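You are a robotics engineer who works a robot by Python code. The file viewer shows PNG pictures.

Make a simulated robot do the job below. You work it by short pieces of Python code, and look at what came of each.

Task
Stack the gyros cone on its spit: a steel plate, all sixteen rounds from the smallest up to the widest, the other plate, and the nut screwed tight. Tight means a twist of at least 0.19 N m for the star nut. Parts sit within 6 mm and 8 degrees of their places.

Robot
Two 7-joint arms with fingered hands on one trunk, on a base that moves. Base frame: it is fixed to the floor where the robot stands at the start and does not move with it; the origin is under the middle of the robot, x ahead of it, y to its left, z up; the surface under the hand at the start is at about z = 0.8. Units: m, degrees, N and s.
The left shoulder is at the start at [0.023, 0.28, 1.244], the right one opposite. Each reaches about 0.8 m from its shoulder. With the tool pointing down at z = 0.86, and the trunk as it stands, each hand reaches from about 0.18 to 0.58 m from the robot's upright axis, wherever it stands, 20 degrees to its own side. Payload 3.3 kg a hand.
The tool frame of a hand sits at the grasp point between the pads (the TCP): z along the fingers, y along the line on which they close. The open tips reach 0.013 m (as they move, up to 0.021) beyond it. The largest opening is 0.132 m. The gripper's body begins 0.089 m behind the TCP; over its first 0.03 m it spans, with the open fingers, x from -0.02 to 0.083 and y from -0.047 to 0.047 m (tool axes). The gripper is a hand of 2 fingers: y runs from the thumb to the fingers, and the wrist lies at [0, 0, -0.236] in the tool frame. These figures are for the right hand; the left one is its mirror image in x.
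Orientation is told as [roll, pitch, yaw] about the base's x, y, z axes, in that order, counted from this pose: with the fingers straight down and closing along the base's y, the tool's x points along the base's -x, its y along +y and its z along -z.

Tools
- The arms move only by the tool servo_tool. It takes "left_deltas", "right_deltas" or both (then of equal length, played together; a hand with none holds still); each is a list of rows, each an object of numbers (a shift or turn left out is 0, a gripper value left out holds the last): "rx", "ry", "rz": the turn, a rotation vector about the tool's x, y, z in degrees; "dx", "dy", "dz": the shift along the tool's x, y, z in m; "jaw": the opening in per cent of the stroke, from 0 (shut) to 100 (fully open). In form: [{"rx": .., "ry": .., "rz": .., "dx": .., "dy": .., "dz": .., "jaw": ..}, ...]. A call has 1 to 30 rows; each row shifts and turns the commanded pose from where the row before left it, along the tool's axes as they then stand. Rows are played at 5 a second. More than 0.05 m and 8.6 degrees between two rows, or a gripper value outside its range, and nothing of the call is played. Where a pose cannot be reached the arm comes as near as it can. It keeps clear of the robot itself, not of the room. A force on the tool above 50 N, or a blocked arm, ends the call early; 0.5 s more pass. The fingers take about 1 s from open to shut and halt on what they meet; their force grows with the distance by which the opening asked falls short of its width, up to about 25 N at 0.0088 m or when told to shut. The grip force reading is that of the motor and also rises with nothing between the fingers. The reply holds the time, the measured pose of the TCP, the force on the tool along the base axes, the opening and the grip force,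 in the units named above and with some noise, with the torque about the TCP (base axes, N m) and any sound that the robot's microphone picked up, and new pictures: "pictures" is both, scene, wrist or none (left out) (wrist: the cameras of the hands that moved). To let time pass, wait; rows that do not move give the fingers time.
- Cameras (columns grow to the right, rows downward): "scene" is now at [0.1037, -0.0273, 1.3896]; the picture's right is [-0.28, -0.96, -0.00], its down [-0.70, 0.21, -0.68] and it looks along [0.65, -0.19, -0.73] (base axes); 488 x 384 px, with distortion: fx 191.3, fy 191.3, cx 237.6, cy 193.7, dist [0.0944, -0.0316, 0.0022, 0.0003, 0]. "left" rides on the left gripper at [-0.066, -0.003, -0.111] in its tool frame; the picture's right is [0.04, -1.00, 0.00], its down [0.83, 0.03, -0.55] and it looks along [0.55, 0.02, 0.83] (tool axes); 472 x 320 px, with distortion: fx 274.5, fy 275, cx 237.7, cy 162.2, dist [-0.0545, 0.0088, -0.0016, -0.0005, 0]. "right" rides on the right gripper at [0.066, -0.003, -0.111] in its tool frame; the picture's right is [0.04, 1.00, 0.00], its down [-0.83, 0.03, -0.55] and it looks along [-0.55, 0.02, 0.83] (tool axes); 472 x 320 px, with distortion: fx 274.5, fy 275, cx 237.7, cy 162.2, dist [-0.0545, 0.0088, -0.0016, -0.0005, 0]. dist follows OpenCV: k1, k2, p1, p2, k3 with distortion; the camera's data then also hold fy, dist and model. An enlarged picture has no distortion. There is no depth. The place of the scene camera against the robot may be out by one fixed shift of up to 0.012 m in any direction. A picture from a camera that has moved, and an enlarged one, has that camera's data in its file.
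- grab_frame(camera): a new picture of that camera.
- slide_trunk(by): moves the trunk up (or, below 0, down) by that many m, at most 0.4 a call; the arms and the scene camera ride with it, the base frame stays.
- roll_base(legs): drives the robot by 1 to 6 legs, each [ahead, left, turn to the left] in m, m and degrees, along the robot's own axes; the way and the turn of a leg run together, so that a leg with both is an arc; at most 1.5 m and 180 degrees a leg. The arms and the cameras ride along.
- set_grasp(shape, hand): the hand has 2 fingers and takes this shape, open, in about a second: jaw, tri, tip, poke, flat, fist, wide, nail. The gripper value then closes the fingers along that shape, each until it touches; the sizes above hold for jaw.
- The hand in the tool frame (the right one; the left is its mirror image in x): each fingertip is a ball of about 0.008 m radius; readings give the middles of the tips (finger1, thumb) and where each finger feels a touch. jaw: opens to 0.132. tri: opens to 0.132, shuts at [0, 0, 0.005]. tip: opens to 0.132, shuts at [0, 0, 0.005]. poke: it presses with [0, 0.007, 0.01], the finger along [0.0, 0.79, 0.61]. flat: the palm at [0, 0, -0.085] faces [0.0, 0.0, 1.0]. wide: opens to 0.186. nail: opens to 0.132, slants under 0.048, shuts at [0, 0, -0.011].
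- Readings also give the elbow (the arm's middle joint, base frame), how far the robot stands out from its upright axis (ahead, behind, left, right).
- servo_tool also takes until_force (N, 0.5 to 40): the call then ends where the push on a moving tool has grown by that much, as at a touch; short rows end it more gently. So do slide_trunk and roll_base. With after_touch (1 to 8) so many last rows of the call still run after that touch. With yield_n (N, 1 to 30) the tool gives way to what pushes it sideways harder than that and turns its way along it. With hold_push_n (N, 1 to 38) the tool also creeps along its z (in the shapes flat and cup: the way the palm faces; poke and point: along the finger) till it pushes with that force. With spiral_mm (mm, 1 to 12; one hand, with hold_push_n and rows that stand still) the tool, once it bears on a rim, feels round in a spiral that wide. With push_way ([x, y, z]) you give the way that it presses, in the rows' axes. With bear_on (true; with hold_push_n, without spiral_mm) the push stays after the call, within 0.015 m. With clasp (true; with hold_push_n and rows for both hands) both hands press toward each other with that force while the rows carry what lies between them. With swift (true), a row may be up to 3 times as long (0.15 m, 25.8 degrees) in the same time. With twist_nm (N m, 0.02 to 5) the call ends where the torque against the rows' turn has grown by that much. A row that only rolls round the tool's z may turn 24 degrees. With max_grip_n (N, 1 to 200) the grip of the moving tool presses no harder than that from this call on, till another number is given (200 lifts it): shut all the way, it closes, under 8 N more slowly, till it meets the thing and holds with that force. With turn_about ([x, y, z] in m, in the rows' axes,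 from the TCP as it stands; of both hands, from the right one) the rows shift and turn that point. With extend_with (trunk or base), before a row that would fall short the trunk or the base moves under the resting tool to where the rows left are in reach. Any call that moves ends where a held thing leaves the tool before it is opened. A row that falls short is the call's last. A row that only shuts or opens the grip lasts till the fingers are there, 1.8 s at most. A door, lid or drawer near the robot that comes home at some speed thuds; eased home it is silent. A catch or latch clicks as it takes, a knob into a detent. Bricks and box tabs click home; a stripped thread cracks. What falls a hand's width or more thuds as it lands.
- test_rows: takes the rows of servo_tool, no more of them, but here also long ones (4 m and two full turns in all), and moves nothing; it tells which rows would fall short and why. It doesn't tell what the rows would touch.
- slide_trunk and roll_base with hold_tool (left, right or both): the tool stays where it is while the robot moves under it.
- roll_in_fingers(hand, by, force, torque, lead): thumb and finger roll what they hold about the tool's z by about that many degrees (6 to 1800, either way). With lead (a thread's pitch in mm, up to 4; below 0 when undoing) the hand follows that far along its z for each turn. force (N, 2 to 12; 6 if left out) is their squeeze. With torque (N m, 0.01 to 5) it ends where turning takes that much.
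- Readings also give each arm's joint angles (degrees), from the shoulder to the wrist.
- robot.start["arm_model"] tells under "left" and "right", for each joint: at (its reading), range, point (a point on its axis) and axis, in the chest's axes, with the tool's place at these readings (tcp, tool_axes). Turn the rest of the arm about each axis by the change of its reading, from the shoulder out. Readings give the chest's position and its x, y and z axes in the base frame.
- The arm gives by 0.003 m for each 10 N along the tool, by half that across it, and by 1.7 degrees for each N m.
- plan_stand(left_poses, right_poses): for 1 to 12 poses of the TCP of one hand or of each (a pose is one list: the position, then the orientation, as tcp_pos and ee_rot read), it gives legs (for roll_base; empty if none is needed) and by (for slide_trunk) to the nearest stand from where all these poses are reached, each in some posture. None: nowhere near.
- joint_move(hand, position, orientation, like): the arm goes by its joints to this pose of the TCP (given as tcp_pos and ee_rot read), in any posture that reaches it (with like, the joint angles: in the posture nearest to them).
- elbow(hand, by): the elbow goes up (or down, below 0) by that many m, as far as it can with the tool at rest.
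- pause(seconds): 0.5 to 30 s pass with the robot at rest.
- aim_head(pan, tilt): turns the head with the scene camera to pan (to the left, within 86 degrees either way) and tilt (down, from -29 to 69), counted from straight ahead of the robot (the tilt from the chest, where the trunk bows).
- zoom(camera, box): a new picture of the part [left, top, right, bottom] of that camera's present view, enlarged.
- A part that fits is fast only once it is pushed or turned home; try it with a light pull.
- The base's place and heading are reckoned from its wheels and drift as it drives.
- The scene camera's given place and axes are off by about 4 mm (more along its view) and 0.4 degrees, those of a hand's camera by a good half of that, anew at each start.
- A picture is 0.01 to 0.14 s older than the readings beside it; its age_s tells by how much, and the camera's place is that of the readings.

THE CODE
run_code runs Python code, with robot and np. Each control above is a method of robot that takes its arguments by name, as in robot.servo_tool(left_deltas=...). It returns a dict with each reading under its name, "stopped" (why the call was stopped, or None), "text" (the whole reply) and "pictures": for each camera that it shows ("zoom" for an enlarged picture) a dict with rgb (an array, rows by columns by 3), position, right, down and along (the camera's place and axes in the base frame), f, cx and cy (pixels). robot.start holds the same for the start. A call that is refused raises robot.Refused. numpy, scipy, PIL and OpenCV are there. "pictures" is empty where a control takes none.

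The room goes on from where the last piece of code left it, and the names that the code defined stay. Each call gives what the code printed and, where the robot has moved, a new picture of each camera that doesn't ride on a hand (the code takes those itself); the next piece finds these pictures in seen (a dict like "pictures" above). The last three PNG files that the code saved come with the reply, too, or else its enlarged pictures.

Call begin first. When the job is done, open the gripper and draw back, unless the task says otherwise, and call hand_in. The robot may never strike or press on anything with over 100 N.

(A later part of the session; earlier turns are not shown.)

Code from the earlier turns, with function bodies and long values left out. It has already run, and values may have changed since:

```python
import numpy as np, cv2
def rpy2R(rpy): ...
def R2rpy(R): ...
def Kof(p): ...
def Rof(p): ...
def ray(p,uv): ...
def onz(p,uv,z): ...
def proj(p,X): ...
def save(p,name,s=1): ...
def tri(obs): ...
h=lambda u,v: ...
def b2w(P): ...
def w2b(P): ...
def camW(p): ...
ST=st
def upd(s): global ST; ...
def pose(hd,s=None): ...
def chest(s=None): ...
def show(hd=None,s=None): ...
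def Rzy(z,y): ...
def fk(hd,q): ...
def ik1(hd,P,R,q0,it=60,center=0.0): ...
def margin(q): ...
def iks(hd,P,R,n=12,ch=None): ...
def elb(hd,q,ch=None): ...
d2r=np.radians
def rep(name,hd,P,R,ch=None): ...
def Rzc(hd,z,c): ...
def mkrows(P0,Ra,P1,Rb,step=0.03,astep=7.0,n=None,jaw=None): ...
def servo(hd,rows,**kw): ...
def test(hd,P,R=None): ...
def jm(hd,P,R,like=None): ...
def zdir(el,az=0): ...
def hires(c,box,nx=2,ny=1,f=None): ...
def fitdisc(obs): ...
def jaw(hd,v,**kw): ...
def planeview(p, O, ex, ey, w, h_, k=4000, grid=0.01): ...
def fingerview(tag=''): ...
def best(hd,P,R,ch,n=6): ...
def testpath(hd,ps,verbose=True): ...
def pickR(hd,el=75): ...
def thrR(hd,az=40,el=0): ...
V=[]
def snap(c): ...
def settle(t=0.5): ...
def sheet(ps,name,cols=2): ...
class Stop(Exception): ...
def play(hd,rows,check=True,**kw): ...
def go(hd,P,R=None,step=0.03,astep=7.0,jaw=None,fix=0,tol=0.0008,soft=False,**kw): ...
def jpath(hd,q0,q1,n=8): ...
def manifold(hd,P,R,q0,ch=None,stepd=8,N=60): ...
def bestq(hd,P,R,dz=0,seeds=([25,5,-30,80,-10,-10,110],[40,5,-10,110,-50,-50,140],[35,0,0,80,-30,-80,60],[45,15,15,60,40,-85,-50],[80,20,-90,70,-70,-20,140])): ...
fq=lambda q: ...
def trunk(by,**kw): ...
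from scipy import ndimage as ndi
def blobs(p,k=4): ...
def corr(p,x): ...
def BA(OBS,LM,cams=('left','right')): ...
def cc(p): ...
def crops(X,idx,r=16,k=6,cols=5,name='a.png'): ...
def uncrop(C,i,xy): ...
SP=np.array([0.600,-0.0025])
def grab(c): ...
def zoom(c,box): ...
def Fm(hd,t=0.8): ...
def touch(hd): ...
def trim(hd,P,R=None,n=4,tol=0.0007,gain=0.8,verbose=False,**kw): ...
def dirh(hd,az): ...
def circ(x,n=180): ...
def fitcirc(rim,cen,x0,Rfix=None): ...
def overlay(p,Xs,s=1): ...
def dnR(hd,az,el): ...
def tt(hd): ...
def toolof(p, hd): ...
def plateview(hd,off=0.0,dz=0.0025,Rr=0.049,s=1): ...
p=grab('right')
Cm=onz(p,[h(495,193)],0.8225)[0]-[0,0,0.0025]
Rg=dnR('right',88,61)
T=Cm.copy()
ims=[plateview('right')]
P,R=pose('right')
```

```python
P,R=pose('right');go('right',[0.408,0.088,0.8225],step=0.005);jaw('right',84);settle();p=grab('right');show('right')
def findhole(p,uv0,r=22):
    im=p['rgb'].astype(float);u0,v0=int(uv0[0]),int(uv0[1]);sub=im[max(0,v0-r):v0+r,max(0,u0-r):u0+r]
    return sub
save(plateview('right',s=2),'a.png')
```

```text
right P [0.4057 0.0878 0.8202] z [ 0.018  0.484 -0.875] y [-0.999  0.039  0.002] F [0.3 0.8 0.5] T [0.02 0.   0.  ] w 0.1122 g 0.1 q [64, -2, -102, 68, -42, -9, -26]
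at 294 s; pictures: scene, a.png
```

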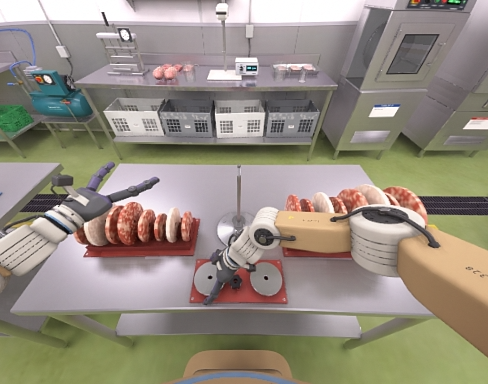

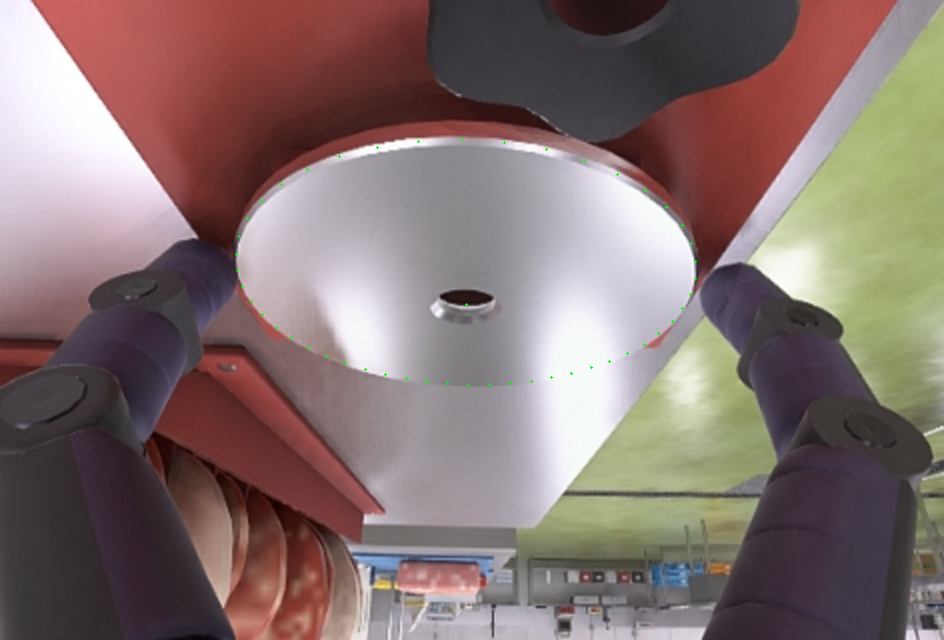

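```python
def edge_score(p,Xs,Xo,G=None):
    # Xs contour points, Xo the same contour a bit outward
    if G is None: G=p['rgb'].astype(np.float32)
    a=proj(p,Xs);b=proj(p,Xo);n=b-a;n/=np.linalg.norm(n,axis=1)[:,None]+1e-9
    def smp(q): return np.stack([ndi.map_coordinates(G[...,k],[q[:,1],q[:,0]],order=1,mode='nearest') for k in range(3)],1)
    d=np.linalg.norm(smp(a+0.9*n)-smp(a-0.9*n),axis=1);return np.sqrt(np.minimum(d,60)).mean()
def platefit(hd,p=None,x0=(0,0,0,0,0),Rr=0.0492):
    p=p or grab(hd);P,R=toolof(p,hd);f=R[:,2]*[1,1,0];f/=np.linalg.norm(f);s_=np.cross([0,0,1],f);G=p['rgb'].astype(np.float32)
    def model(x,r=Rr,n=72):
        C=P+x[0]*f+x[1]*s_+[0,0,0.0025+x[2]];nn=np.tan(d2r(x[3]))*f+np.tan(d2r(x[4]))*s_
        return np.r_[C,nn[0],nn[1],r]
    def sc(x): return edge_score(p,circ(model(x),72)[0],circ(model(x,Rr+0.002),72)[0],G)
    x=np.array(x0,float)
    best=max(((sc(x+[0,0,dz,t,0]),dz,t) for t in np.arange(-14,14.1,1) for dz in(-.002,-.001,0,.001,.002)));x+=[0,0,best[1],best[2],0];b=best[0]
    for st_ in(1,0.5,0.25):
        for it in range(10):
            imp=False
            for k,d in enumerate((.001,.001,.001,1,1)):
                for sg in(1,-1):
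                    y=x.copy();y[k]+=sg*d*st_;v=sc(y)
                    if v>b: b,x,imp=v,y,True
            if not imp: break
    m=model(x);return x,m,overlay(p,np.r_[circ(m,48)[0],[m[:3]]],2)
P,R=pose('right');T=np.array([0.406,0.0853,0.821]);print(trim('right',T,Rg))
for v in(71,64):
    servo('right',[dict(jaw=v),{}],max_grip_n=16);tt('right')
show('right')
P,R=pose('right');go('right',P+[0.0,0.0,0.01],step=0.004);tt('right');show('right')
ps=[grab('right')];settle(1.5);tt('right');ps.append(grab('right'));settle(1.5);tt('right');ps.append(grab('right'))
ims=[]
for p in ps:
    x,m,im=platefit('right',p,x0=(0.0025,0,0,0,0));print(x);ims.append(im[60:460,170:770])
sheet(ims,'a.png')
```

```text
[-0.001  -0.0002  0.0011]
  t 298.5 w 0.0942 g 1.9 tips [[0.4, 53.7, 6.5], [-0.4, -56.5, 5.2]] touch [[0.7, 48.6, 4.3], [0.1, -50.1, 3.9]]
  t 300.4 w 0.0831 g 1.1 tips [[0.5, 48.9, 4.6], [-0.2, -53.3, 4.5]] touch [[0.5, 50.3, -14.5], [0.7, -45.6, -0.1]]
right P [0.405  0.0846 0.8226] z [ 0.018  0.481 -0.876] y [-1.     0.031 -0.003] F [-0.6  0.7 -0.3] T [-0.01 -0.04 -0.01] w 0.0831 g 1.1 q [65, -1, -102, 69, -43, -9, -26]
  t 301.5 w 0.084 g 0.5 tips [[0.5, 48.9, 4.6], [-0.2, -53.3, 4.5]] touch [[-2.3, 47.1, -5.0], [3.5, -50.5, 10.3]]
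right P [0.4058 0.0851 0.831 ] z [ 0.02   0.481 -0.876] y [-0.999  0.032 -0.005] F [ 0.3  0.2 -0.4] T [-0.01 -0.14  0.02] w 0.084 g 0.5 q [67, -1, -103, 71, -43, -9, -23]
  t 303.0 w 0.084 g 0.2 tips [[0.5, 48.9, 4.6], [-0.2, -53.3, 4.5]] touch [[-2.3, 46.4, -2.7], [4.1, -51.1, 11.7]]
  t 304.5 w 0.084 g 0.6 tips [[0.5, 48.9, 4.6], [-0.2, -53.3, 4.5]] touch [[-1.7, 45.8, -3.5], [4.4, -51.4, 11.8]]
[ 0.0027  0.      0.0008 -2.     -0.25  ]
[ 0.0048  0.      0.001  -8.75    0.    ]
[  0.004  -0.001   0.003 -13.      0.5  ]
at 304 s; pictures: scene, a.png
```

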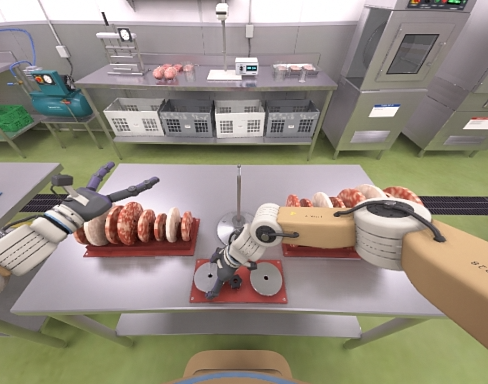

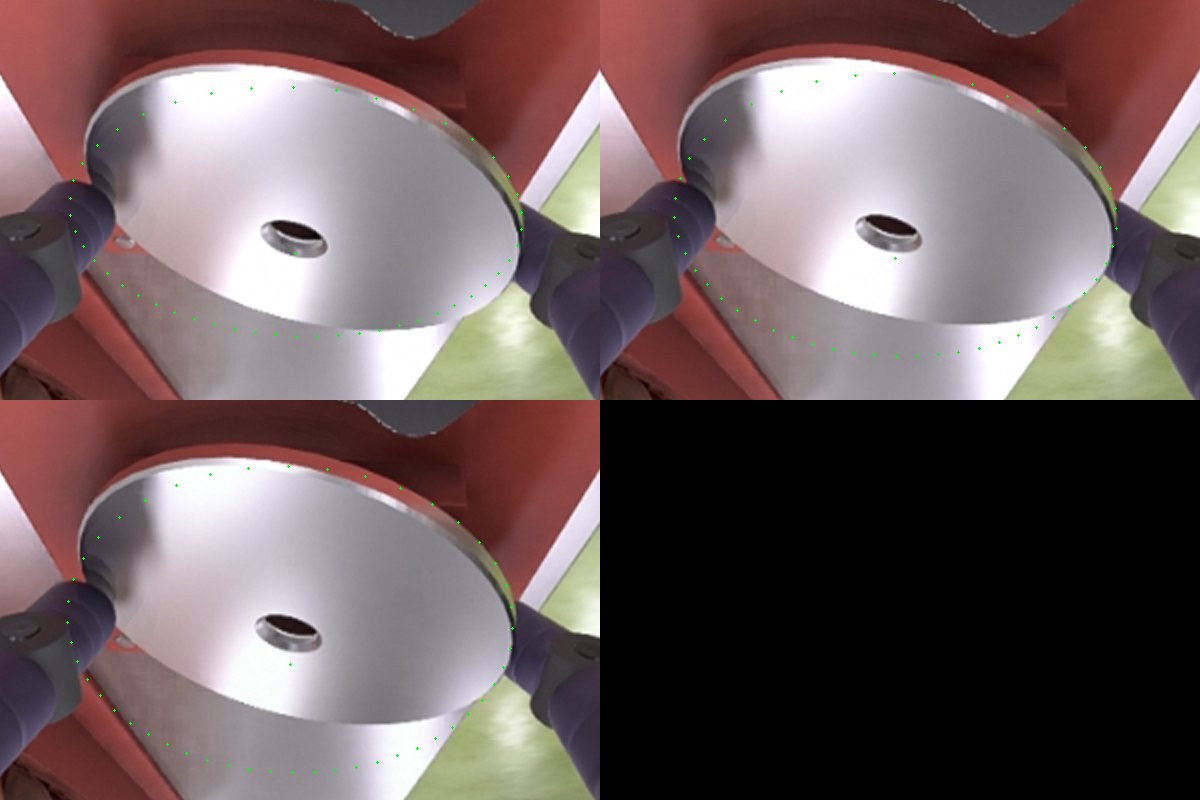

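```python
P,R=pose('right');go('right',[P[0],P[1],0.8215],step=0.004)
for v in(69,75,86): jaw('right',v,max_grip_n=200)
P,R=pose('right');go('right',P+[0,0,0.04],step=0.01);settle();p=grab('right');save(p,'a.png',2)
go('right',[0.42,-0.1,0.98],dnR('right',50,55));go('right',[0.42,-0.25,1.08],dnR('right',20,55));show('right')
# left rack discs from the calibration views
ims=[planeview(cc(V[i]),np.array([0.5705,0.35,0.87]),[0,-1,0],[-1,0,0],(-0.2,0.2),(-0.1,0.1),k=2400) for i in(20,21,22)]
sheet(ims,'b.png',cols=1)
```

```text
right P [0.4086 0.0853 0.829 ] z [ 0.036  0.486 -0.873] y [-0.999  0.031 -0.024] F [ 1.9 -1.5  7.3] T [-0.   -0.3  -0.05] w 0.0841 g 0.1 q [66, -1, -103, 71, -42, -10, -24]
STOPPED stopped in row 3 (right hand): the held thing left the tool; the commanded pose is now the measured one
Traceback (most recent call last):
  File "code67", line 2, in <module>
    P,R=pose('right');go('right',[P[0],P[1],0.8215],step=0.004)
                      ~~^^^^^^^^^^^^^^^^^^^^^^^^^^^^^^^^^^^^^^^
  File "code20", line 16, in go
    show(hd);raise Stop(s['stopped'])
             ^^^^^^^^^^^^^^^^^^^^^^^^
Stop: stopped in row 3 (right hand): the held thing left the tool; the commanded pose is now the measured one
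at 306 s; pictures: scene
```

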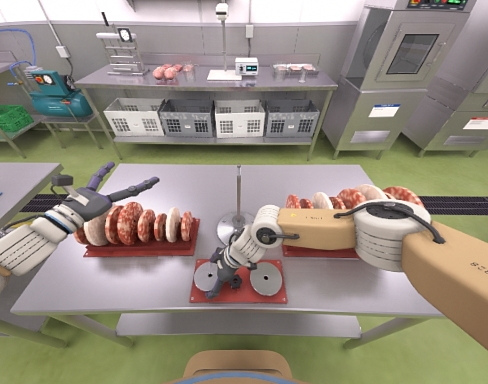

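```python
P,R=pose('right');go('right',P+[0,0,0.002],soft=True)
for v in(69,75,88): jaw('right',v,max_grip_n=200)
tt('right');P,R=pose('right');go('right',P+[0,0,0.03],step=0.01);settle();p=grab('right');save(p,'a.png',2)
go('right',[0.42,-0.1,0.98],dnR('right',50,55));go('right',[0.42,-0.25,1.1],dnR('right',20,55));show('right')
ims=[planeview(cc(V[i]),np.array([0.5705,0.35,0.87]),[0,-1,0],[-1,0,0],(-0.2,0.2),(-0.09,0.09),k=2400) for i in(20,21)]
sheet(ims,'b.png',cols=1)
```

```text
t 310.2 w 0.116 g 0.0 tips [[-0.1, 65.7, 4.9], [0.0, -66.8, 4.1]] touch None
Traceback (most recent call last):
  File "code68", line 5, in <module>
    go('right',[0.42,-0.1,0.98],dnR('right',50,55));go('right',[0.42,-0.25,1.1],dnR('right',20,55));show('right')
                                                    ~~^^^^^^^^^^^^^^^^^^^^^^^^^^^^^^^^^^^^^^^^^^^^^
  File "code20", line 13, in go
    s=play(hd,rows[i:i+30],check=(len(rows)>2),**kw)
  File "code20", line 7, in play
    if 'every row is in reach' not in t: raise Stop(t)
                                         ^^^^^^^^^^^^^
Stop: right hand would fall short: row 5, 6, 7 (row 5: joint 4 at its end (1 is at the shoulder); short by 0.024 m and 4.0 degrees; the last pose is in reach with the trunk moved by -0.1 m; with extend_with the robot looks for a place from which the rows are in reach)
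right fingertips at the last pose, as now bent (base frame): [[0.371, -0.388, 1.094], [0.392, -0.519, 1.094]]
at 315 s; pictures: scene, a.png
```

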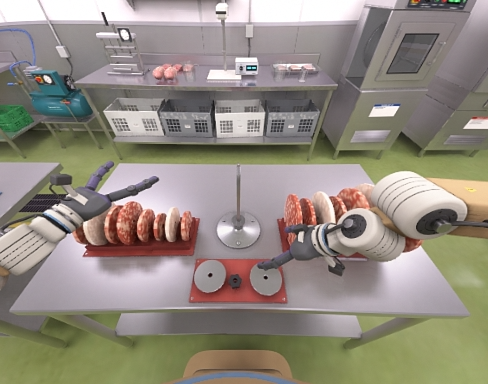

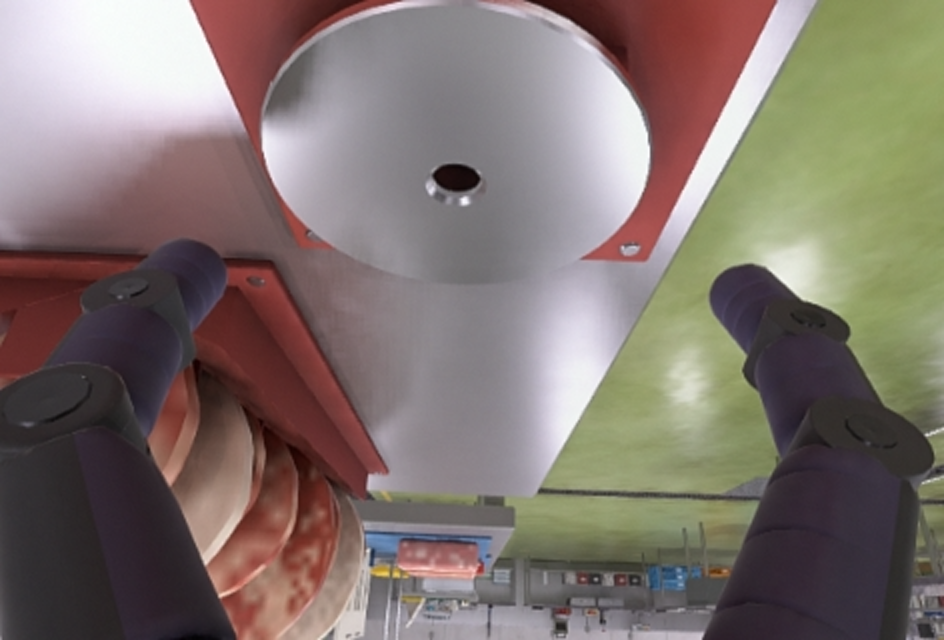

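```python
DL=[dict(x=0.5705,y=0.187+0.0449*i,R=r,lean=0.) for i,r in enumerate([0.052,0.0595,0.048,0.056,0.0715,0.0635,0.075,0.0675])]
DR=[dict(x=0.569,y=-0.192-0.0449*i,R=r,lean=0.) for i,r in enumerate([0.087,0.079,0.091,0.083,0.0985,0.106,0.0945,0.102])]
for d in DL+DR: d['z']=0.807+1.079*d['R']
TH=0.014
def dn(d): return np.array([np.sin(d2r(d.get('yaw',0))),np.cos(d2r(d['lean'])),-np.sin(d2r(d['lean']))])
def dcirc(d,side,n=48,dr=0):
    nn=dn(d);nn/=np.linalg.norm(nn);e1=np.cross(nn,[0,0,1]);e1/=np.linalg.norm(e1);e2=np.cross(e1,nn);t=np.linspace(0,2*np.pi,n,endpoint=False)
    return np.array([d['x'],d['y'],d['z']])+side*TH/2*nn+(d['R']+dr)*(np.cos(t)[:,None]*e1+np.sin(t)[:,None]*e2)
def visible(p,X,ds,own=None):
    o=p['position'];ok=np.ones(len(X),bool)
    for d in ds:
        nn=dn(d);c=np.array([d['x'],d['y'],d['z']])
        for sd in(-1,0,1):
            t=((c+sd*TH/2*nn-o)@nn)/((X-o)@nn);Q=o+(X-o)*t[:,None];rr=np.linalg.norm(Q-(c+sd*TH/2*nn),axis=1)
            ok&=~((t>0)&(t<0.995)&(rr<d['R']+(-0.0003 if d is own else 0.002)))
    return ok&(X[:,2]>0.845)&((X-o)@p['along']>0.05)
def rackov(p,ds,s=2):
    X=[]
    for d in ds:
        for sd in(-1,1): Xs=dcirc(d,sd);X.append(Xs[visible(p,Xs,ds,d)])
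    return overlay(p,np.vstack(X),s)
sheet([rackov(cc(V[i]),DL)[:,300:760] for i in(19,20,21,22)],'a.png',cols=2)
```

```text
at 315 s; pictures: a.png
```

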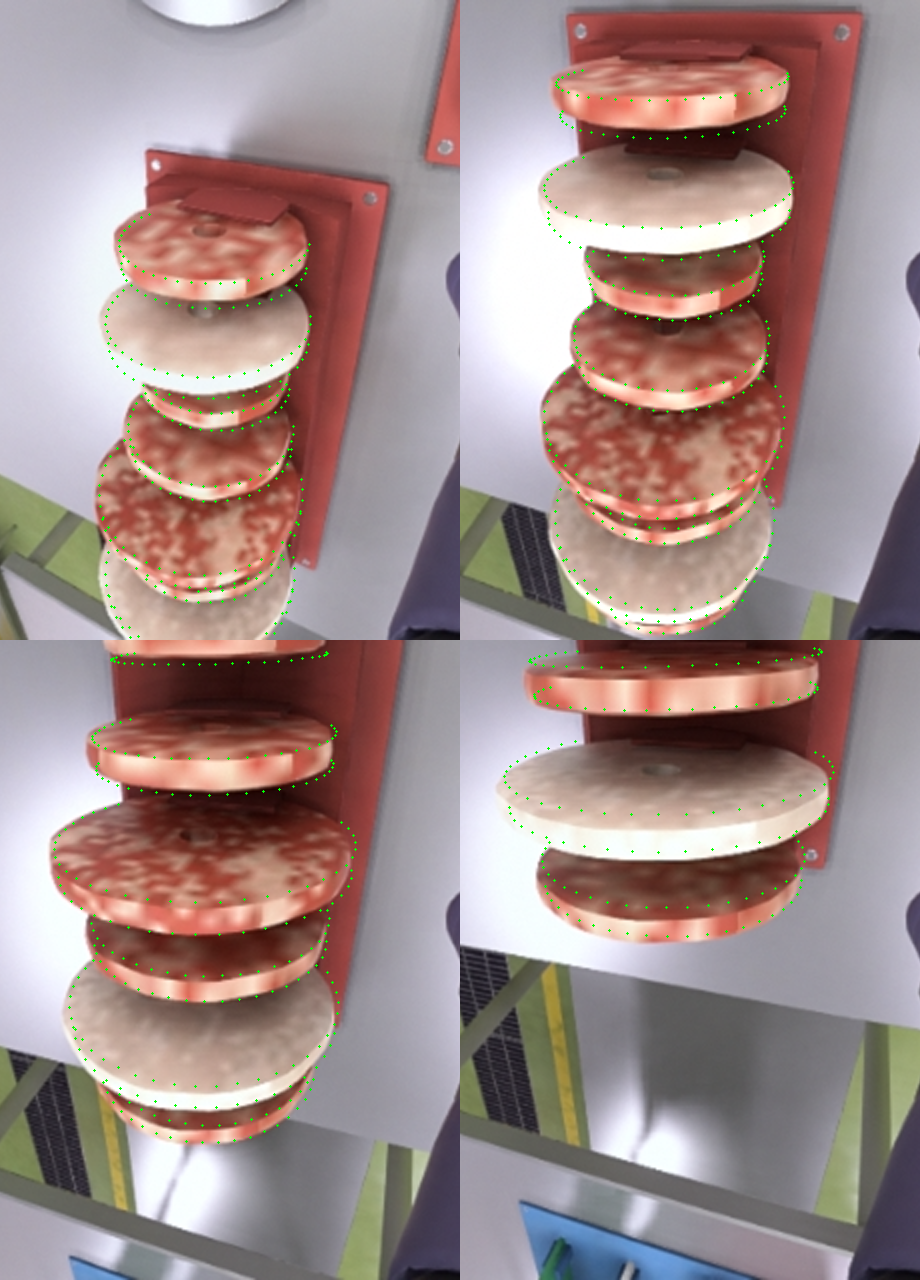

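```python
TH=0.0135
def refit(d,ds,ps,keys=('x','y','z','R'),prior=0.15):
    Gs=[p['rgb'].astype(np.float32) for p in ps];d0=dict(d);vis=[]
    for p in ps:
        H,W=p['rgb'].shape[:2];vv=[]
        for sd in(-1,1):
            Xs=dcirc(d,sd,72);ok=visible(p,Xs,ds,d);uv=proj(p,Xs);ok&=(uv[:,0]>4)&(uv[:,0]<W-4)&(uv[:,1]>4)&(uv[:,1]<H-4)
            if 'dist' in p and W==472: ok&=~(((uv[:,0]<125)|(uv[:,0]>345))&(uv[:,1]>115))
            vv.append(ok)
        vis.append(vv)
    def sc(d):
        tot=0;n=0
        for p,G,vv in zip(ps,Gs,vis):
            for sd,ok in zip((-1,1),vv):
                if ok.sum()<3: continue
                a=proj(p,dcirc(d,sd,72));t=np.roll(a,-1,0)-np.roll(a,1,0);nn=np.c_[t[:,1],-t[:,0]];nn/=np.linalg.norm(nn,axis=1)[:,None]+1e-9;a=a[ok];nn=nn[ok]
                def smp(q): return np.stack([ndi.map_coordinates(G[...,k],[q[:,1],q[:,0]],order=1,mode='nearest') for k in range(3)],1)
                e=np.linalg.norm(smp(a+1.5*nn)-smp(a-1.5*nn),axis=1);tot+=np.sqrt(np.minimum(e,120)).sum();n+=len(e)
        return tot/max(n,1)-prior*((d['z']-0.807-1.079*d['R'])/0.003)**2
    b=sc(d)
    for st_ in(0.002,0.001,0.0005):
        for it in range(6):
            imp=False
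            for k in keys:
                for sg in(1,-1):
                    e=dict(d);e[k]+=sg*st_*(500 if k=='lean' else 1)
                    if k=='R': e['z']+=sg*st_*1.079
                    v=sc(e)
                    if v>b: b=v;d.update(e);imp=True
            if not imp: break
    return b
ps=[cc(V[i]) for i in(9,12,18,19,20,21,22)]
for d in DL: b=refit(d,DL,ps);print({k:round(v,4) for k,v in d.items()},round(b,2))
sheet([rackov(cc(V[i]),DL)[:,300:760] for i in(20,21)],'a.png',cols=2)
d=DL[2];Rk=pickR('left',75);C=np.array([d['x'],d['y'],d['z']])
testpath('left',[([0.54,0.28,1.08],Rzc('left',zdir(35,-15),[0,-0.6,1])),(C-0.12*Rk[:,2],Rk),(C,Rk),(C+[0,0,0.13],pickR('left',60))])
```

```text
{'x': 0.5705, 'y': 0.1825, 'R': 0.052, 'lean': 0.0, 'z': 0.8651} 8.23
{'x': 0.571, 'y': 0.2294, 'R': 0.06, 'lean': 0.0, 'z': 0.8727} 8.47
{'x': 0.572, 'y': 0.2748, 'R': 0.048, 'lean': 0.0, 'z': 0.8598} 9.51
{'x': 0.572, 'y': 0.3212, 'R': 0.056, 'lean': 0.0, 'z': 0.8684} 9.06
{'x': 0.573, 'y': 0.3676, 'R': 0.072, 'lean': 0.0, 'z': 0.8847} 8.26
{'x': 0.5735, 'y': 0.4145, 'R': 0.0635, 'lean': 0.0, 'z': 0.875} 9.3
{'x': 0.5725, 'y': 0.4594, 'R': 0.0755, 'lean': 0.0, 'z': 0.89} 8.23
{'x': 0.5735, 'y': 0.5063, 'R': 0.0675, 'lean': 0.0, 'z': 0.8798} 9.12
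every row is in reach
at 315 s; pictures: scene, a.png
```

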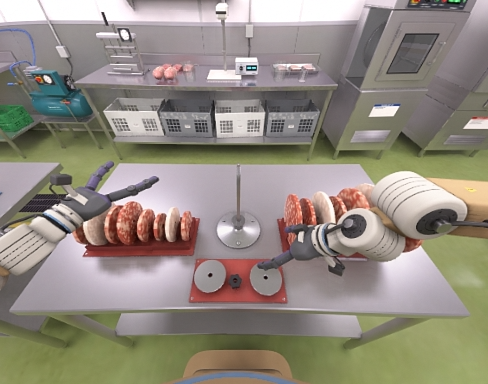

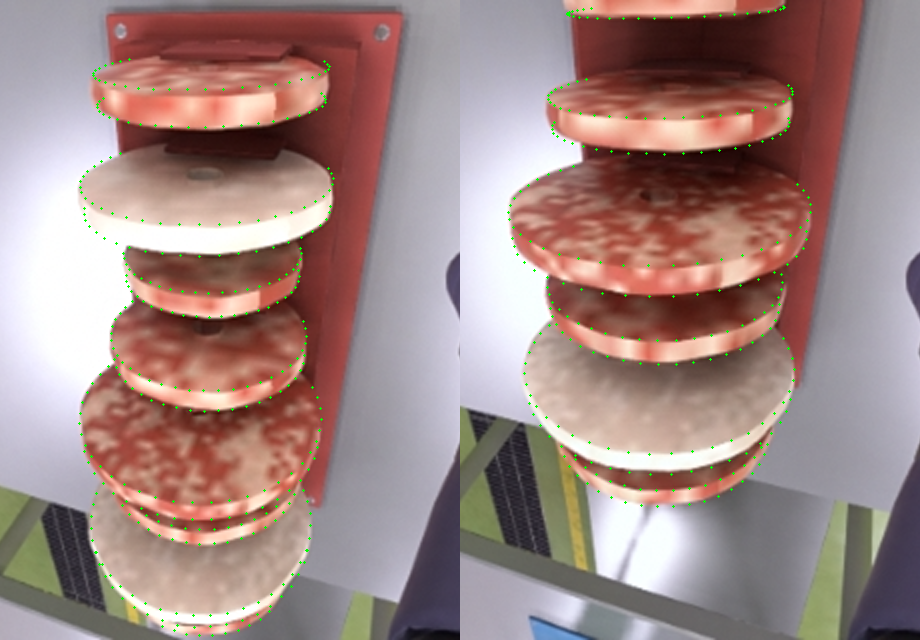

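```python
Rk=pickR('left',82);T=C+0.004*Rk[:,2]
go('left',[0.54,0.28,1.08],Rzc('left',zdir(35,-15),[0,-0.6,1]));go('left',C+[-0.02,0,0.13],pickR('left',70));go('left',T-0.09*Rk[:,2],Rk,jaw=88);trim('left',T-0.09*Rk[:,2],Rk);show('left')
p=grab('left');ims=[rackov(p,DL)]
go('left',T-0.03*Rk[:,2],Rk,step=0.015,until_force=4);trim('left',T-0.03*Rk[:,2],Rk);show('left');ims.append(rackov(grab('left'),DL))
sheet(ims,'a.png',cols=1)
```

```text
left P [0.5597 0.2754 0.9449] z [ 0.134  0.001 -0.991] y [ 0.991 -0.002  0.134] F [ 0.3 -0.3 -0.3] T [-0.01  0.01  0.02] w 0.1169 g 0.1 q [86, 26, -96, 67, -76, -6, 130]
left P [0.5676 0.2727 0.8859] z [ 0.139 -0.009 -0.99 ] y [ 0.99  -0.004  0.139] F [-0.3  0.3 -0.5] T [-0.   -0.03  0.02] w 0.1166 g 0.0 q [80, 23, -101, 58, -66, -5, 125]
at 328 s; pictures: scene, a.png
```

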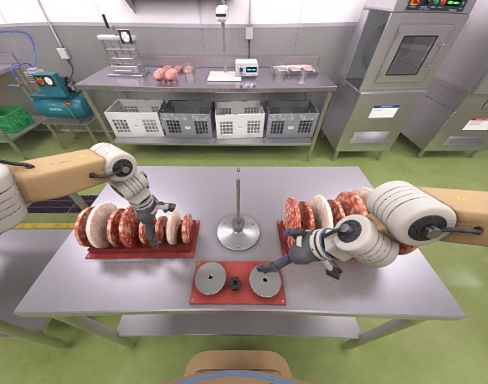

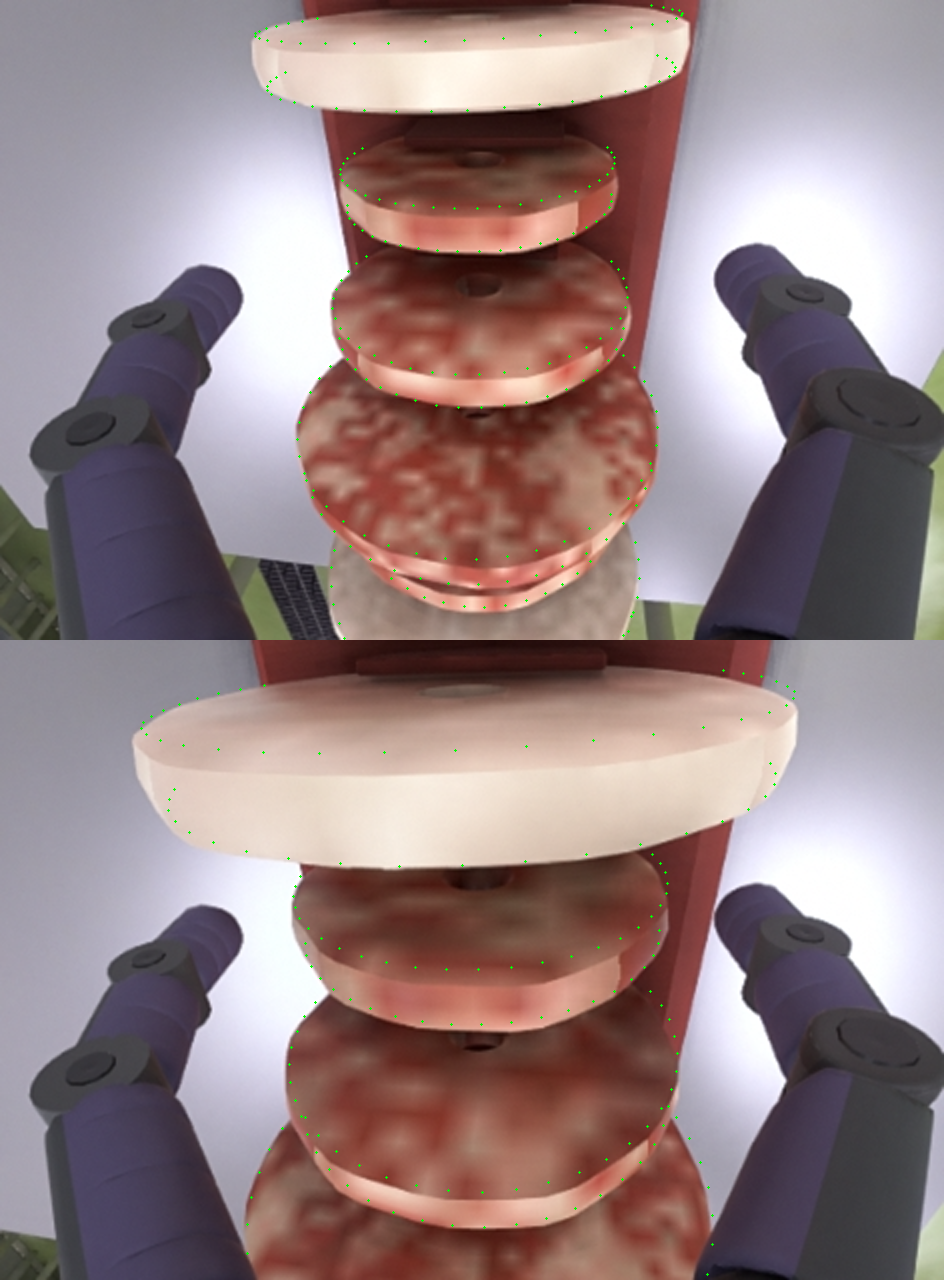

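```python
TH=0.012;T=C+0.004*Rk[:,2]+[0,0.001,0]
go('left',T,Rk,step=0.008,until_force=4);print(trim('left',T,Rk));show('left');tt('left');F0=Fm('left',1.0)
servo('left',[dict(jaw=73),{}],max_grip_n=5);tt('left')
servo('left',[dict(jaw=66),{}],max_grip_n=5);tt('left');print(Fm('left')-F0)
ims=[grab('left')]
for i in range(4):
    P,R=pose('left');servo('left',mkrows(P,R,P+[0,0.0015,0],R,n=1)+[{}]);print(pose('left')[0]-T,(Fm('left',0.6)-F0).round(2));tt('left')
ims.append(grab('left'));sheet(ims,'a.png')
```

```text
[-0.0001 -0.     -0.0003]
left P [0.5724 0.2758 0.8555] z [ 0.137  0.004 -0.991] y [0.991 0.003 0.137] F [-0.5  0.8  0.9] T [ 0.02  0.1  -0.07] w 0.1167 g 0.1 q [77, 19, -102, 49, -62, -3, 121]
  t 330.8 w 0.1167 g 0.1 tips [[-0.4, 66.1, 4.3], [0.0, -66.9, 5.0]] touch [None, [0.0, -67.0, 12.4]]
  t 333.5 w 0.0977 g 0.0 tips [[0.1, 57.4, 4.6], [0.5, -60.2, 4.5]] touch [None, [-3.0, -64.9, 12.1]]
  t 334.7 w 0.0922 g 4.4 tips [[-0.4, 51.9, 5.6], [0.5, -60.2, 4.5]] touch [[0.2, 44.5, 4.2], [-2.5, -65.0, 11.8]]
[-3.1949 -1.116  -1.07  ]
[-0.0018  0.0016 -0.0009] [-3.21 -2.35 -1.2 ]
  t 336.7 w 0.0919 g 4.4 tips [[-0.4, 51.9, 5.6], [0.5, -60.2, 4.5]] touch [[-0.3, 43.9, 4.3], [-3.7, -64.1, 10.2]]
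[-0.0009  0.0016 -0.0012] [-4.26 -2.94 -1.22]
  t 337.8 w 0.0915 g 4.7 tips [[0.0, 49.9, 6.1], [0.5, -60.2, 4.5]] touch [[-0.2, 44.5, 4.1], [-3.4, -63.7, 10.4]]
[-0.0002  0.0026 -0.0006] [-4.36 -3.85 -1.48]
  t 339.0 w 0.0916 g 4.9 tips [[0.0, 49.9, 6.1], [0.5, -60.2, 4.5]] touch [[-0.8, 44.7, 4.7], [-3.0, -63.4, 9.4]]
[-0.0012  0.0045 -0.001 ] [-4.48 -4.   -1.41]
  t 340.1 w 0.0916 g 5.0 tips [[0.0, 49.9, 6.1], [0.5, -60.2, 4.5]] touch [[-0.3, 43.7, 5.3], [-2.8, -63.7, 8.5]]
at 340 s; pictures: scene, a.png
```

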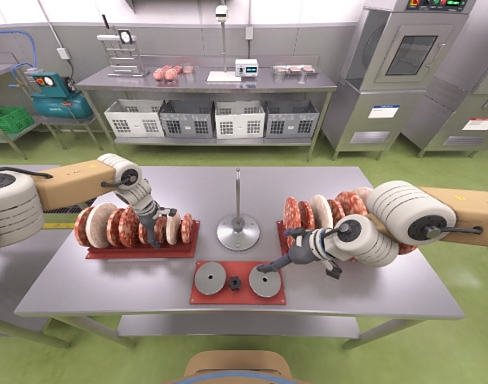

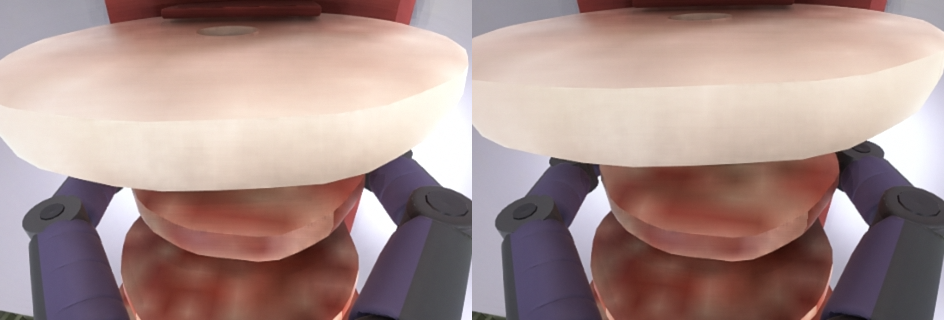

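```python
jaw('left',84,max_grip_n=200)
T=C-0.001*Rk[:,2]+[0,0.001,0];print(trim('left',T,Rk));tt('left');F0=Fm('left',1.0)
servo('left',[dict(jaw=72),{}],max_grip_n=4);tt('left')
servo('left',[dict(jaw=64),{}],max_grip_n=4);tt('left');print(Fm('left')-F0)
ims=[grab('left')]
for i in range(5):
    P,R=pose('left');servo('left',mkrows(P,R,P+[0,0.0015,0],R,n=1)+[{}]);print(pose('left')[0]-T,(Fm('left',0.6)-F0).round(2));tt('left')
ims.append(grab('left'));sheet(ims,'a.png')
```

```text
[-0.      0.0013 -0.0008]
  t 344.9 w 0.1115 g 0.0 tips [[0.4, 63.0, 4.7], [0.0, -64.7, 4.7]] touch None
  t 347.6 w 0.0934 g 1.7 tips [[-0.1, 53.0, 5.3], [0.3, -57.5, 5.4]] touch [[0.2, 47.9, 3.8], [-0.1, -50.7, -3.2]]
  t 348.4 w 0.0915 g 3.8 tips [[0.1, 53.2, 5.3], [-0.2, -55.7, 4.0]] touch [[0.5, 47.1, 2.6], [0.7, -49.6, -3.2]]
[-0.2738  0.201   0.18  ]
[-0.      0.0025  0.001 ] [-0.2  -0.92  0.36]
  t 350.4 w 0.0915 g 3.7 tips [[0.1, 53.2, 5.3], [0.2, -56.2, 5.4]] touch [[0.0, 46.8, 4.3], [0.6, -49.6, -2.4]]
[ 0.0012  0.0038 -0.0003] [-0.62 -2.41  0.39]
  t 351.7 w 0.091 g 4.3 tips [[0.1, 53.2, 5.3], [0.2, -56.2, 5.4]] touch [[0.0, 47.7, 3.8], [-0.7, -50.8, -4.6]]
[0.0001 0.0023 0.    ] [-0.41 -3.7   0.12]
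  t 352.8 w 0.091 g 3.8 tips [[0.1, 53.2, 5.3], [0.2, -56.2, 5.4]] touch [[-0.3, 47.0, 4.4], [-0.4, -49.9, -3.4]]
[ 0.0017  0.0052 -0.0008] [ 0.5  -5.21  0.42]
  t 353.9 w 0.091 g 4.1 tips [[0.1, 53.2, 5.3], [0.2, -56.2, 5.4]] touch [[0.1, 48.1, 4.1], [-0.5, -50.1, -3.3]]
[0.0004 0.0055 0.    ] [-0.12 -5.39  0.35]
  t 355.0 w 0.091 g 4.4 tips [[0.1, 53.2, 5.3], [0.2, -56.2, 5.4]] touch [[0.0, 47.1, 4.2], [-0.1, -50.4, -3.2]]
at 355 s; pictures: scene, a.png
```

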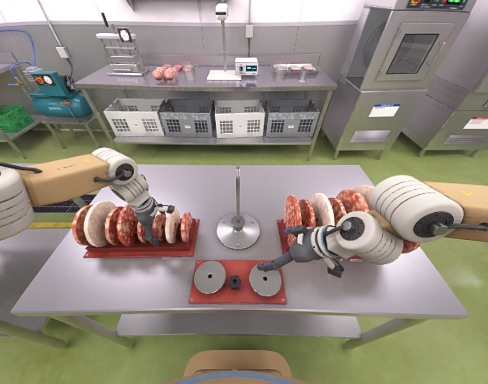

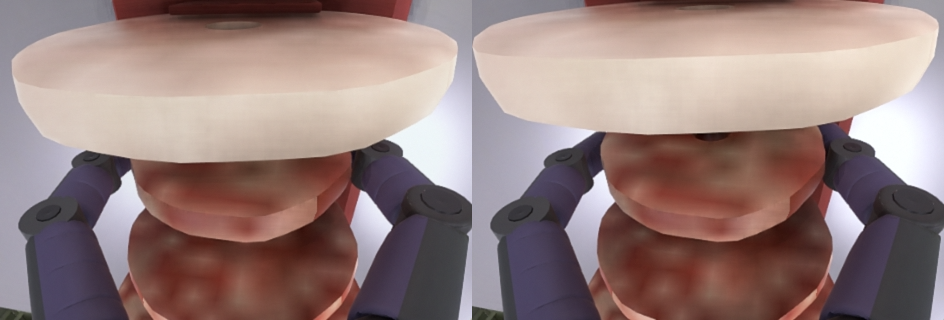

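```python
for i in range(2):
    P,R=pose('left');servo('left',mkrows(P,R,P+[0,0.0012,0],R,n=1)+[{}]);print(pose('left')[0]-T,(Fm('left',0.6)-F0).round(2));tt('left')
jaw('left',84,max_grip_n=200);print(trim('left',T+[0,0.0005,0],Rk));F0=Fm('left',1.5)
servo('left',[dict(jaw=71),{}]);tt('left');servo('left',[dict(jaw=63),{}],max_grip_n=16);tt('left');print(Fm('left')-F0)
if ST['left_grip_force']>8:
    P,R=pose('left');go('left',P+[0,0,0.01],step=0.004);print(Fm('left',2)-F0);tt('left');show('left')
save(grab('left'),'a.png',1.5)
```

```text
[0.0019 0.008  0.    ] [-0.4  -4.46  0.66]
  t 356.1 w 0.091 g 4.2 tips [[0.1, 53.2, 5.3], [0.2, -56.2, 5.4]] touch [[-0.3, 47.3, 3.2], [-0.4, -50.3, -2.9]]
[0.002  0.0081 0.    ] [-0.19 -4.9   0.09]
  t 357.2 w 0.091 g 3.8 tips [[0.1, 53.2, 5.3], [0.2, -56.2, 5.4]] touch [[0.4, 46.9, 4.6], [0.1, -49.9, -3.2]]
[ 0.0014 -0.0014 -0.0015]
  t 364.3 w 0.091 g 2.1 tips [[0.5, 52.4, 5.8], [-0.3, -56.2, 4.9]] touch [[-0.2, 46.2, 4.2], [-0.8, -50.2, -2.9]]
  t 365.1 w 0.0882 g 15.4 tips [[0.0, 51.0, 5.7], [0.0, -52.4, 5.9]] touch [[-0.6, 46.0, 4.0], [0.3, -48.4, -3.1]]
[-0.248  -0.2423  0.13  ]
[-0.0206 -0.2588 -0.69  ]
  t 368.9 w 0.087 g 10.9 tips [[0.1, 50.7, 6.0], [0.0, -52.4, 5.9]] touch [[0.0, 46.4, 3.9], [0.1, -47.9, -2.9]]
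left P [0.5723 0.2748 0.8708] z [ 0.136 -0.001 -0.991] y [0.991 0.002 0.136] F [ 0.3 -0.4 -1. ] T [-0.01 -0.02 -0.01] w 0.087 g 10.9 q [80, 21, -101, 54, -65, -4, 124]
at 369 s; pictures: scene, a.png
```

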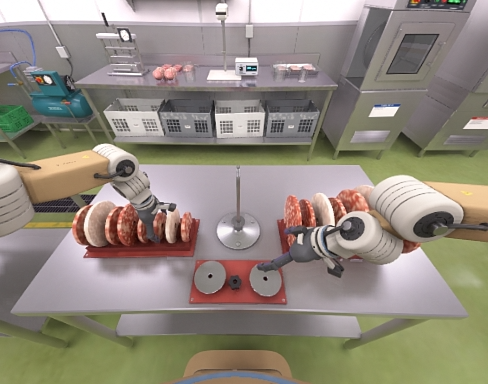

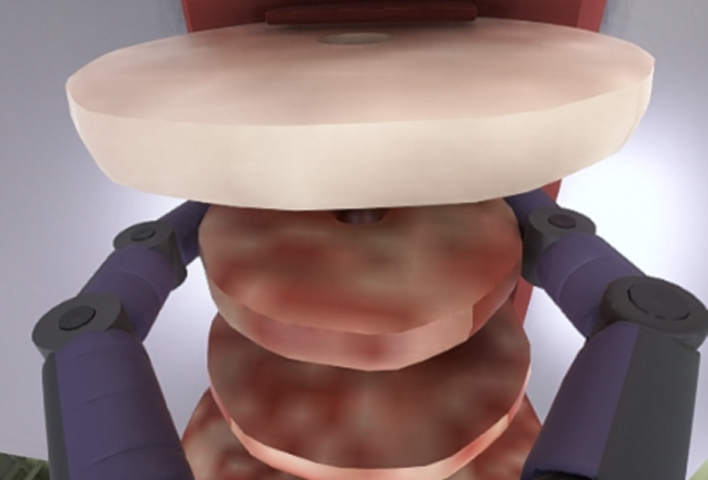

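```python
P,R=pose('left');go('left',P-[0,0,0.0105],step=0.004);jaw('left',84,max_grip_n=200);tt('left')
P,R=pose('left');go('left',P-0.1*R[:,2],step=0.025);go('left',[0.55,0.28,1.05],pickR('left',60));show('left')
testpath('left',[([0.56,0.25,1.12],Rzc('left',zdir(25,-20),[0,-0.4,1])),([0.56,0.18,1.12],thrR('left',50,-10))])
```

```text
t 371.0 w 0.1091 g 0.0 tips [[-0.3, 63.6, 5.5], [0.6, -63.5, 4.8]] touch None
left P [0.5491 0.2837 1.0511] z [ 0.503 -0.002 -0.864] y [0.864 0.001 0.503] F [-0.7  0.2 -1.1] T [-0.02 -0.   -0.04] w 0.1091 g 0.0 q [103, 44, -100, 111, -73, -20, 156]
every row is in reach
at 374 s; pictures: scene
```

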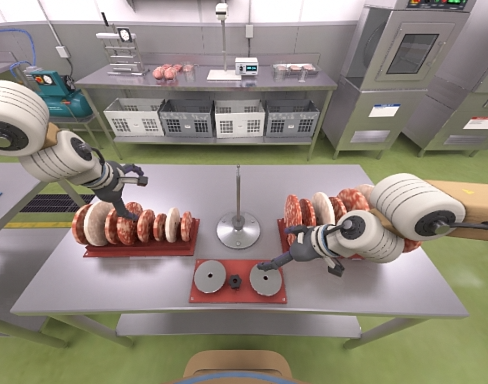

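```python
go('left',[0.56,0.25,1.12],Rzc('left',zdir(25,-20),[0,-0.4,1]),jaw=100);go('left',[0.56,0.18,1.12],thrR('left',50,-10))
OBSL=(np.r_[SP,1.10]-0.17*dirh('left',50),thrR('left',50,-10));go('left',*OBSL);show('left')
Rg=dnR('right',86,60);Cm=np.array([0.408,-0.0865,0.820])
testpath('right',[(Cm+[0,0,0.05],Rg),(Cm,Rg),([0.47,-0.07,0.86],dnR('right',45,60)),([0.52,-0.05,1.0],dnR('right',45,60)),([0.53,-0.05,1.14],dnR('right',45,60)),(np.r_[SP,1.14],dnR('right',45,60)),(np.r_[SP,0.86],dnR('right',45,60))])
go('right',Cm+[0,0,0.035],Rg,jaw=86);settle();show('right')
p=grab('right');save(overlay(p,circ(np.r_[Cm+[0,0,0.0025],0,0,0.049],48)[0],2),'a.png');save(grab('left'),'b.png',2)
```

```text
left P [0.4895 0.1288 1.0989] z [ 0.639 -0.749  0.175] y [0.76  0.65  0.003] F [ 0.5  0.7 -0.2] T [-0.04 -0.02  0.03] w 0.1309 g 0.0 q [47, 55, -99, 114, 43, 8, 141]
every row is in reach
right P [ 0.4075 -0.0865  0.8556] z [ 0.036  0.503 -0.863] y [-0.998  0.069 -0.002] F [ 0.5 -0.2 -0.1] T [ 0.01 -0.01 -0.03] w 0.1145 g 0.1 q [65, 33, -96, 98, -45, -10, -32]
at 382 s; pictures: scene, a.png, b.png
```

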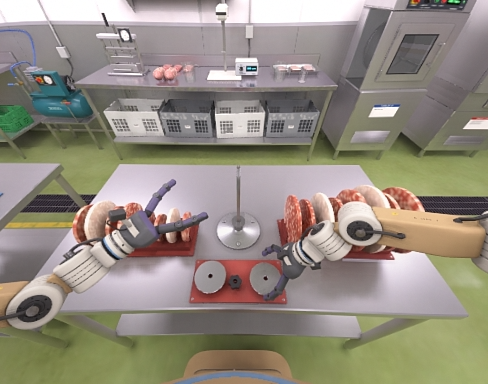

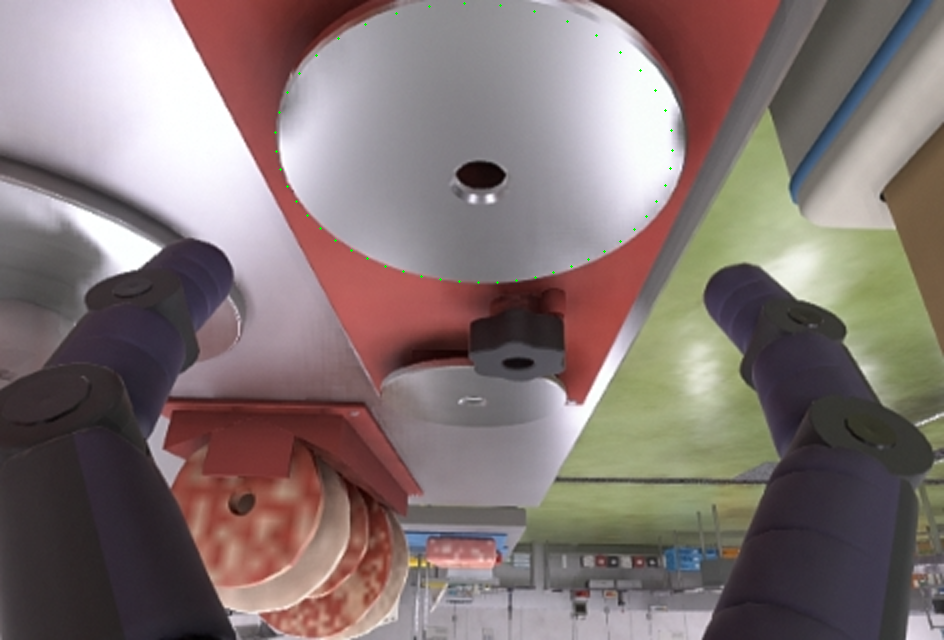

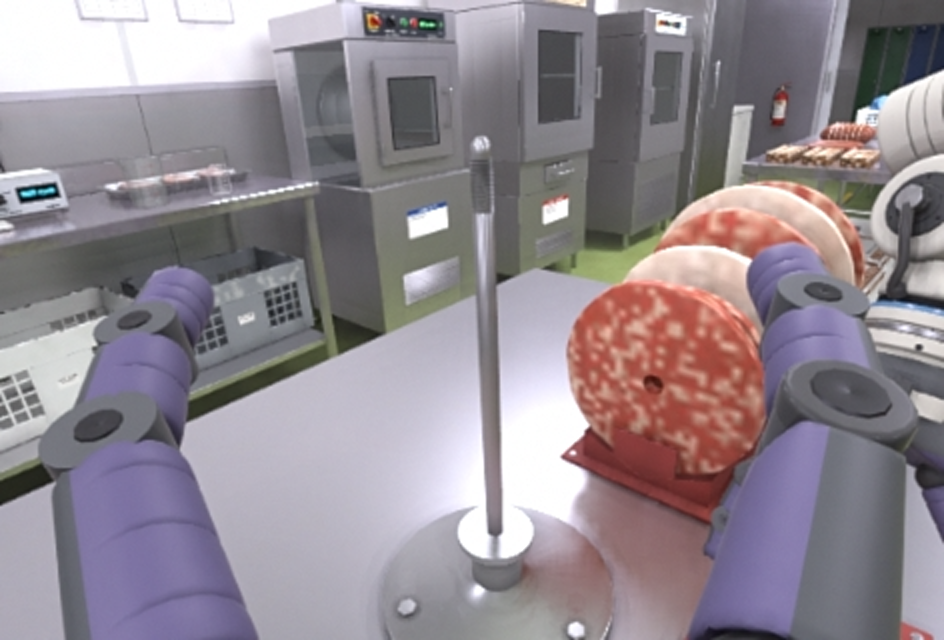

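```python
Rt=dnR('right',45,60)
for P in([0.47,-0.07,0.88],[0.52,-0.05,1.0],[0.53,-0.05,1.14],np.r_[SP,1.14]): go('right',P,Rt)
print(trim('right',np.r_[SP,1.14],Rt));settle();show()
def zoomat(c,X,half=30):
    p=grab(c);uv=proj(p,[X])[0];H,W=p['rgb'].shape[:2];hw=half*W/H
    u=np.clip(uv[0],hw,W-hw);v=np.clip(uv[1],half,H-half);return zoom(c,[u-hw,v-half,u+hw,v+half])
def mark(p,Xs,s=1,col=(0,255,0)):
    im=p['rgb'].copy() if s==1 else cv2.resize(p['rgb'],None,fx=s,fy=s,interpolation=cv2.INTER_CUBIC)
    for u,v in proj(p,Xs): cv2.drawMarker(im,(int(round((u+.5)*s-.5)),int(round((v+.5)*s-.5))),col,cv2.MARKER_CROSS,9,1)
    return im
TIP=np.r_[SP,1.1151]
zr=zoomat('right',TIP,45);zl=zoomat('left',TIP,40);zs=zoomat('scene',TIP,32)
P,R=pose('right');pts=[TIP,TIP-[0,0,0.03]]+[P+R@np.array(f) for f in ST['right_fingertips']]
sheet([mark(zr,pts),mark(zl,pts),mark(zs,pts),mark(grab('left'),pts)],'a.png')
```

```text
[ 0.0018  0.0007 -0.0003]
left P [0.49   0.1297 1.0975] z [ 0.636 -0.752  0.172] y [ 0.764  0.645 -0.004] F [ 0.  -1.1 -0.9] T [-0.01  0.04  0.01] w 0.1309 g 0.0 q [47, 56, -99, 114, 42, 8, 142]
right P [ 0.6016 -0.0014  1.1395] z [ 0.35   0.357 -0.866] y [-0.71   0.705  0.003] F [ 0.9  0.5 -0.9] T [ 0.02 -0.02  0.  ] w 0.1145 g 0.1 q [108, 3, -93, 63, -66, 8, 20]
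at 391 s; pictures: scene, a.png
```

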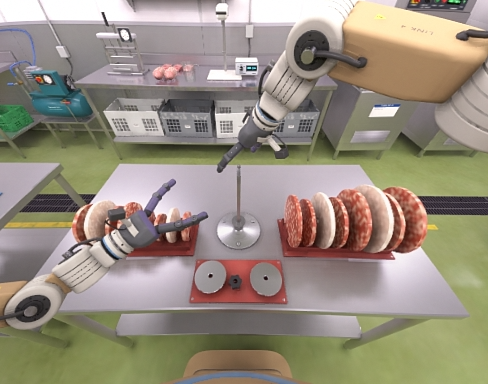

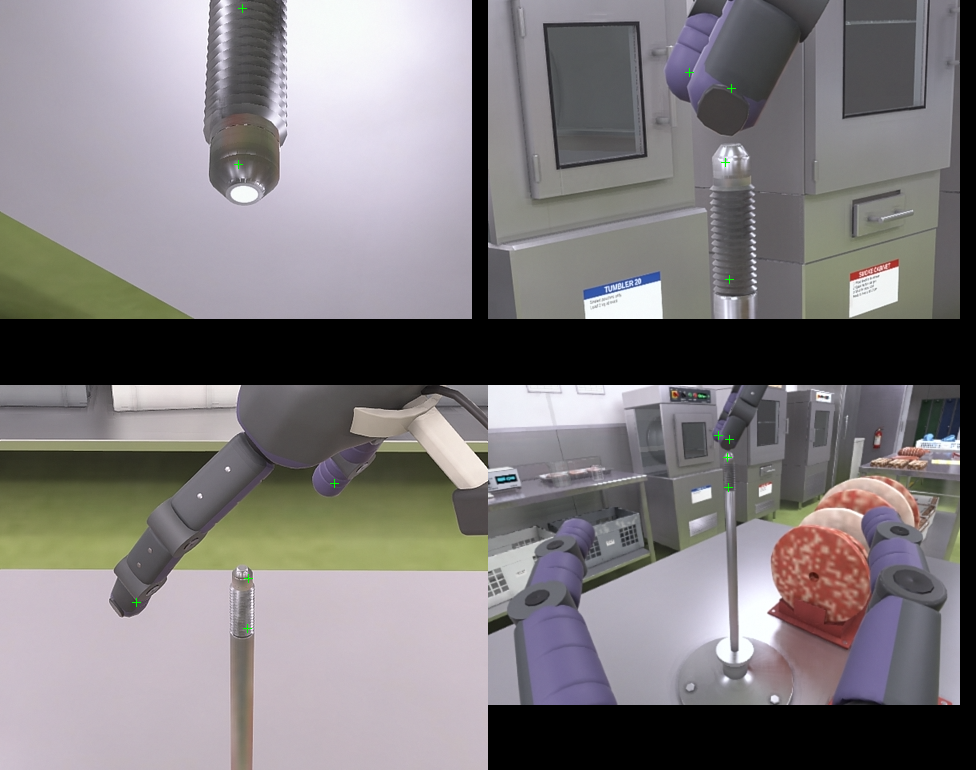

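```python
SP=np.array([0.599,-0.0027]);TIP=np.r_[SP,1.1151]
Cm=onz(p if False else cc(V[0]),[(0,0)],0.8)[0]*0+np.array([0.4065,-0.0875,0.820])
for P in([0.53,-0.05,1.14],[0.52,-0.05,1.0],[0.47,-0.07,0.89]): go('right',P,Rt)
go('right',Cm+[0,0,0.025],Rg);settle();p=grab('right')
x,m,im=platefit('right',p,x0=(0,0,-0.025,0,0));print(x,m);save(im,'a.png')
```

```text
[-0.001   0.0037 -0.023   1.25    1.5   ] [ 0.4036 -0.0917  0.8263 -0.0245  0.0237  0.0492]
at 398 s; pictures: scene, a.png
```

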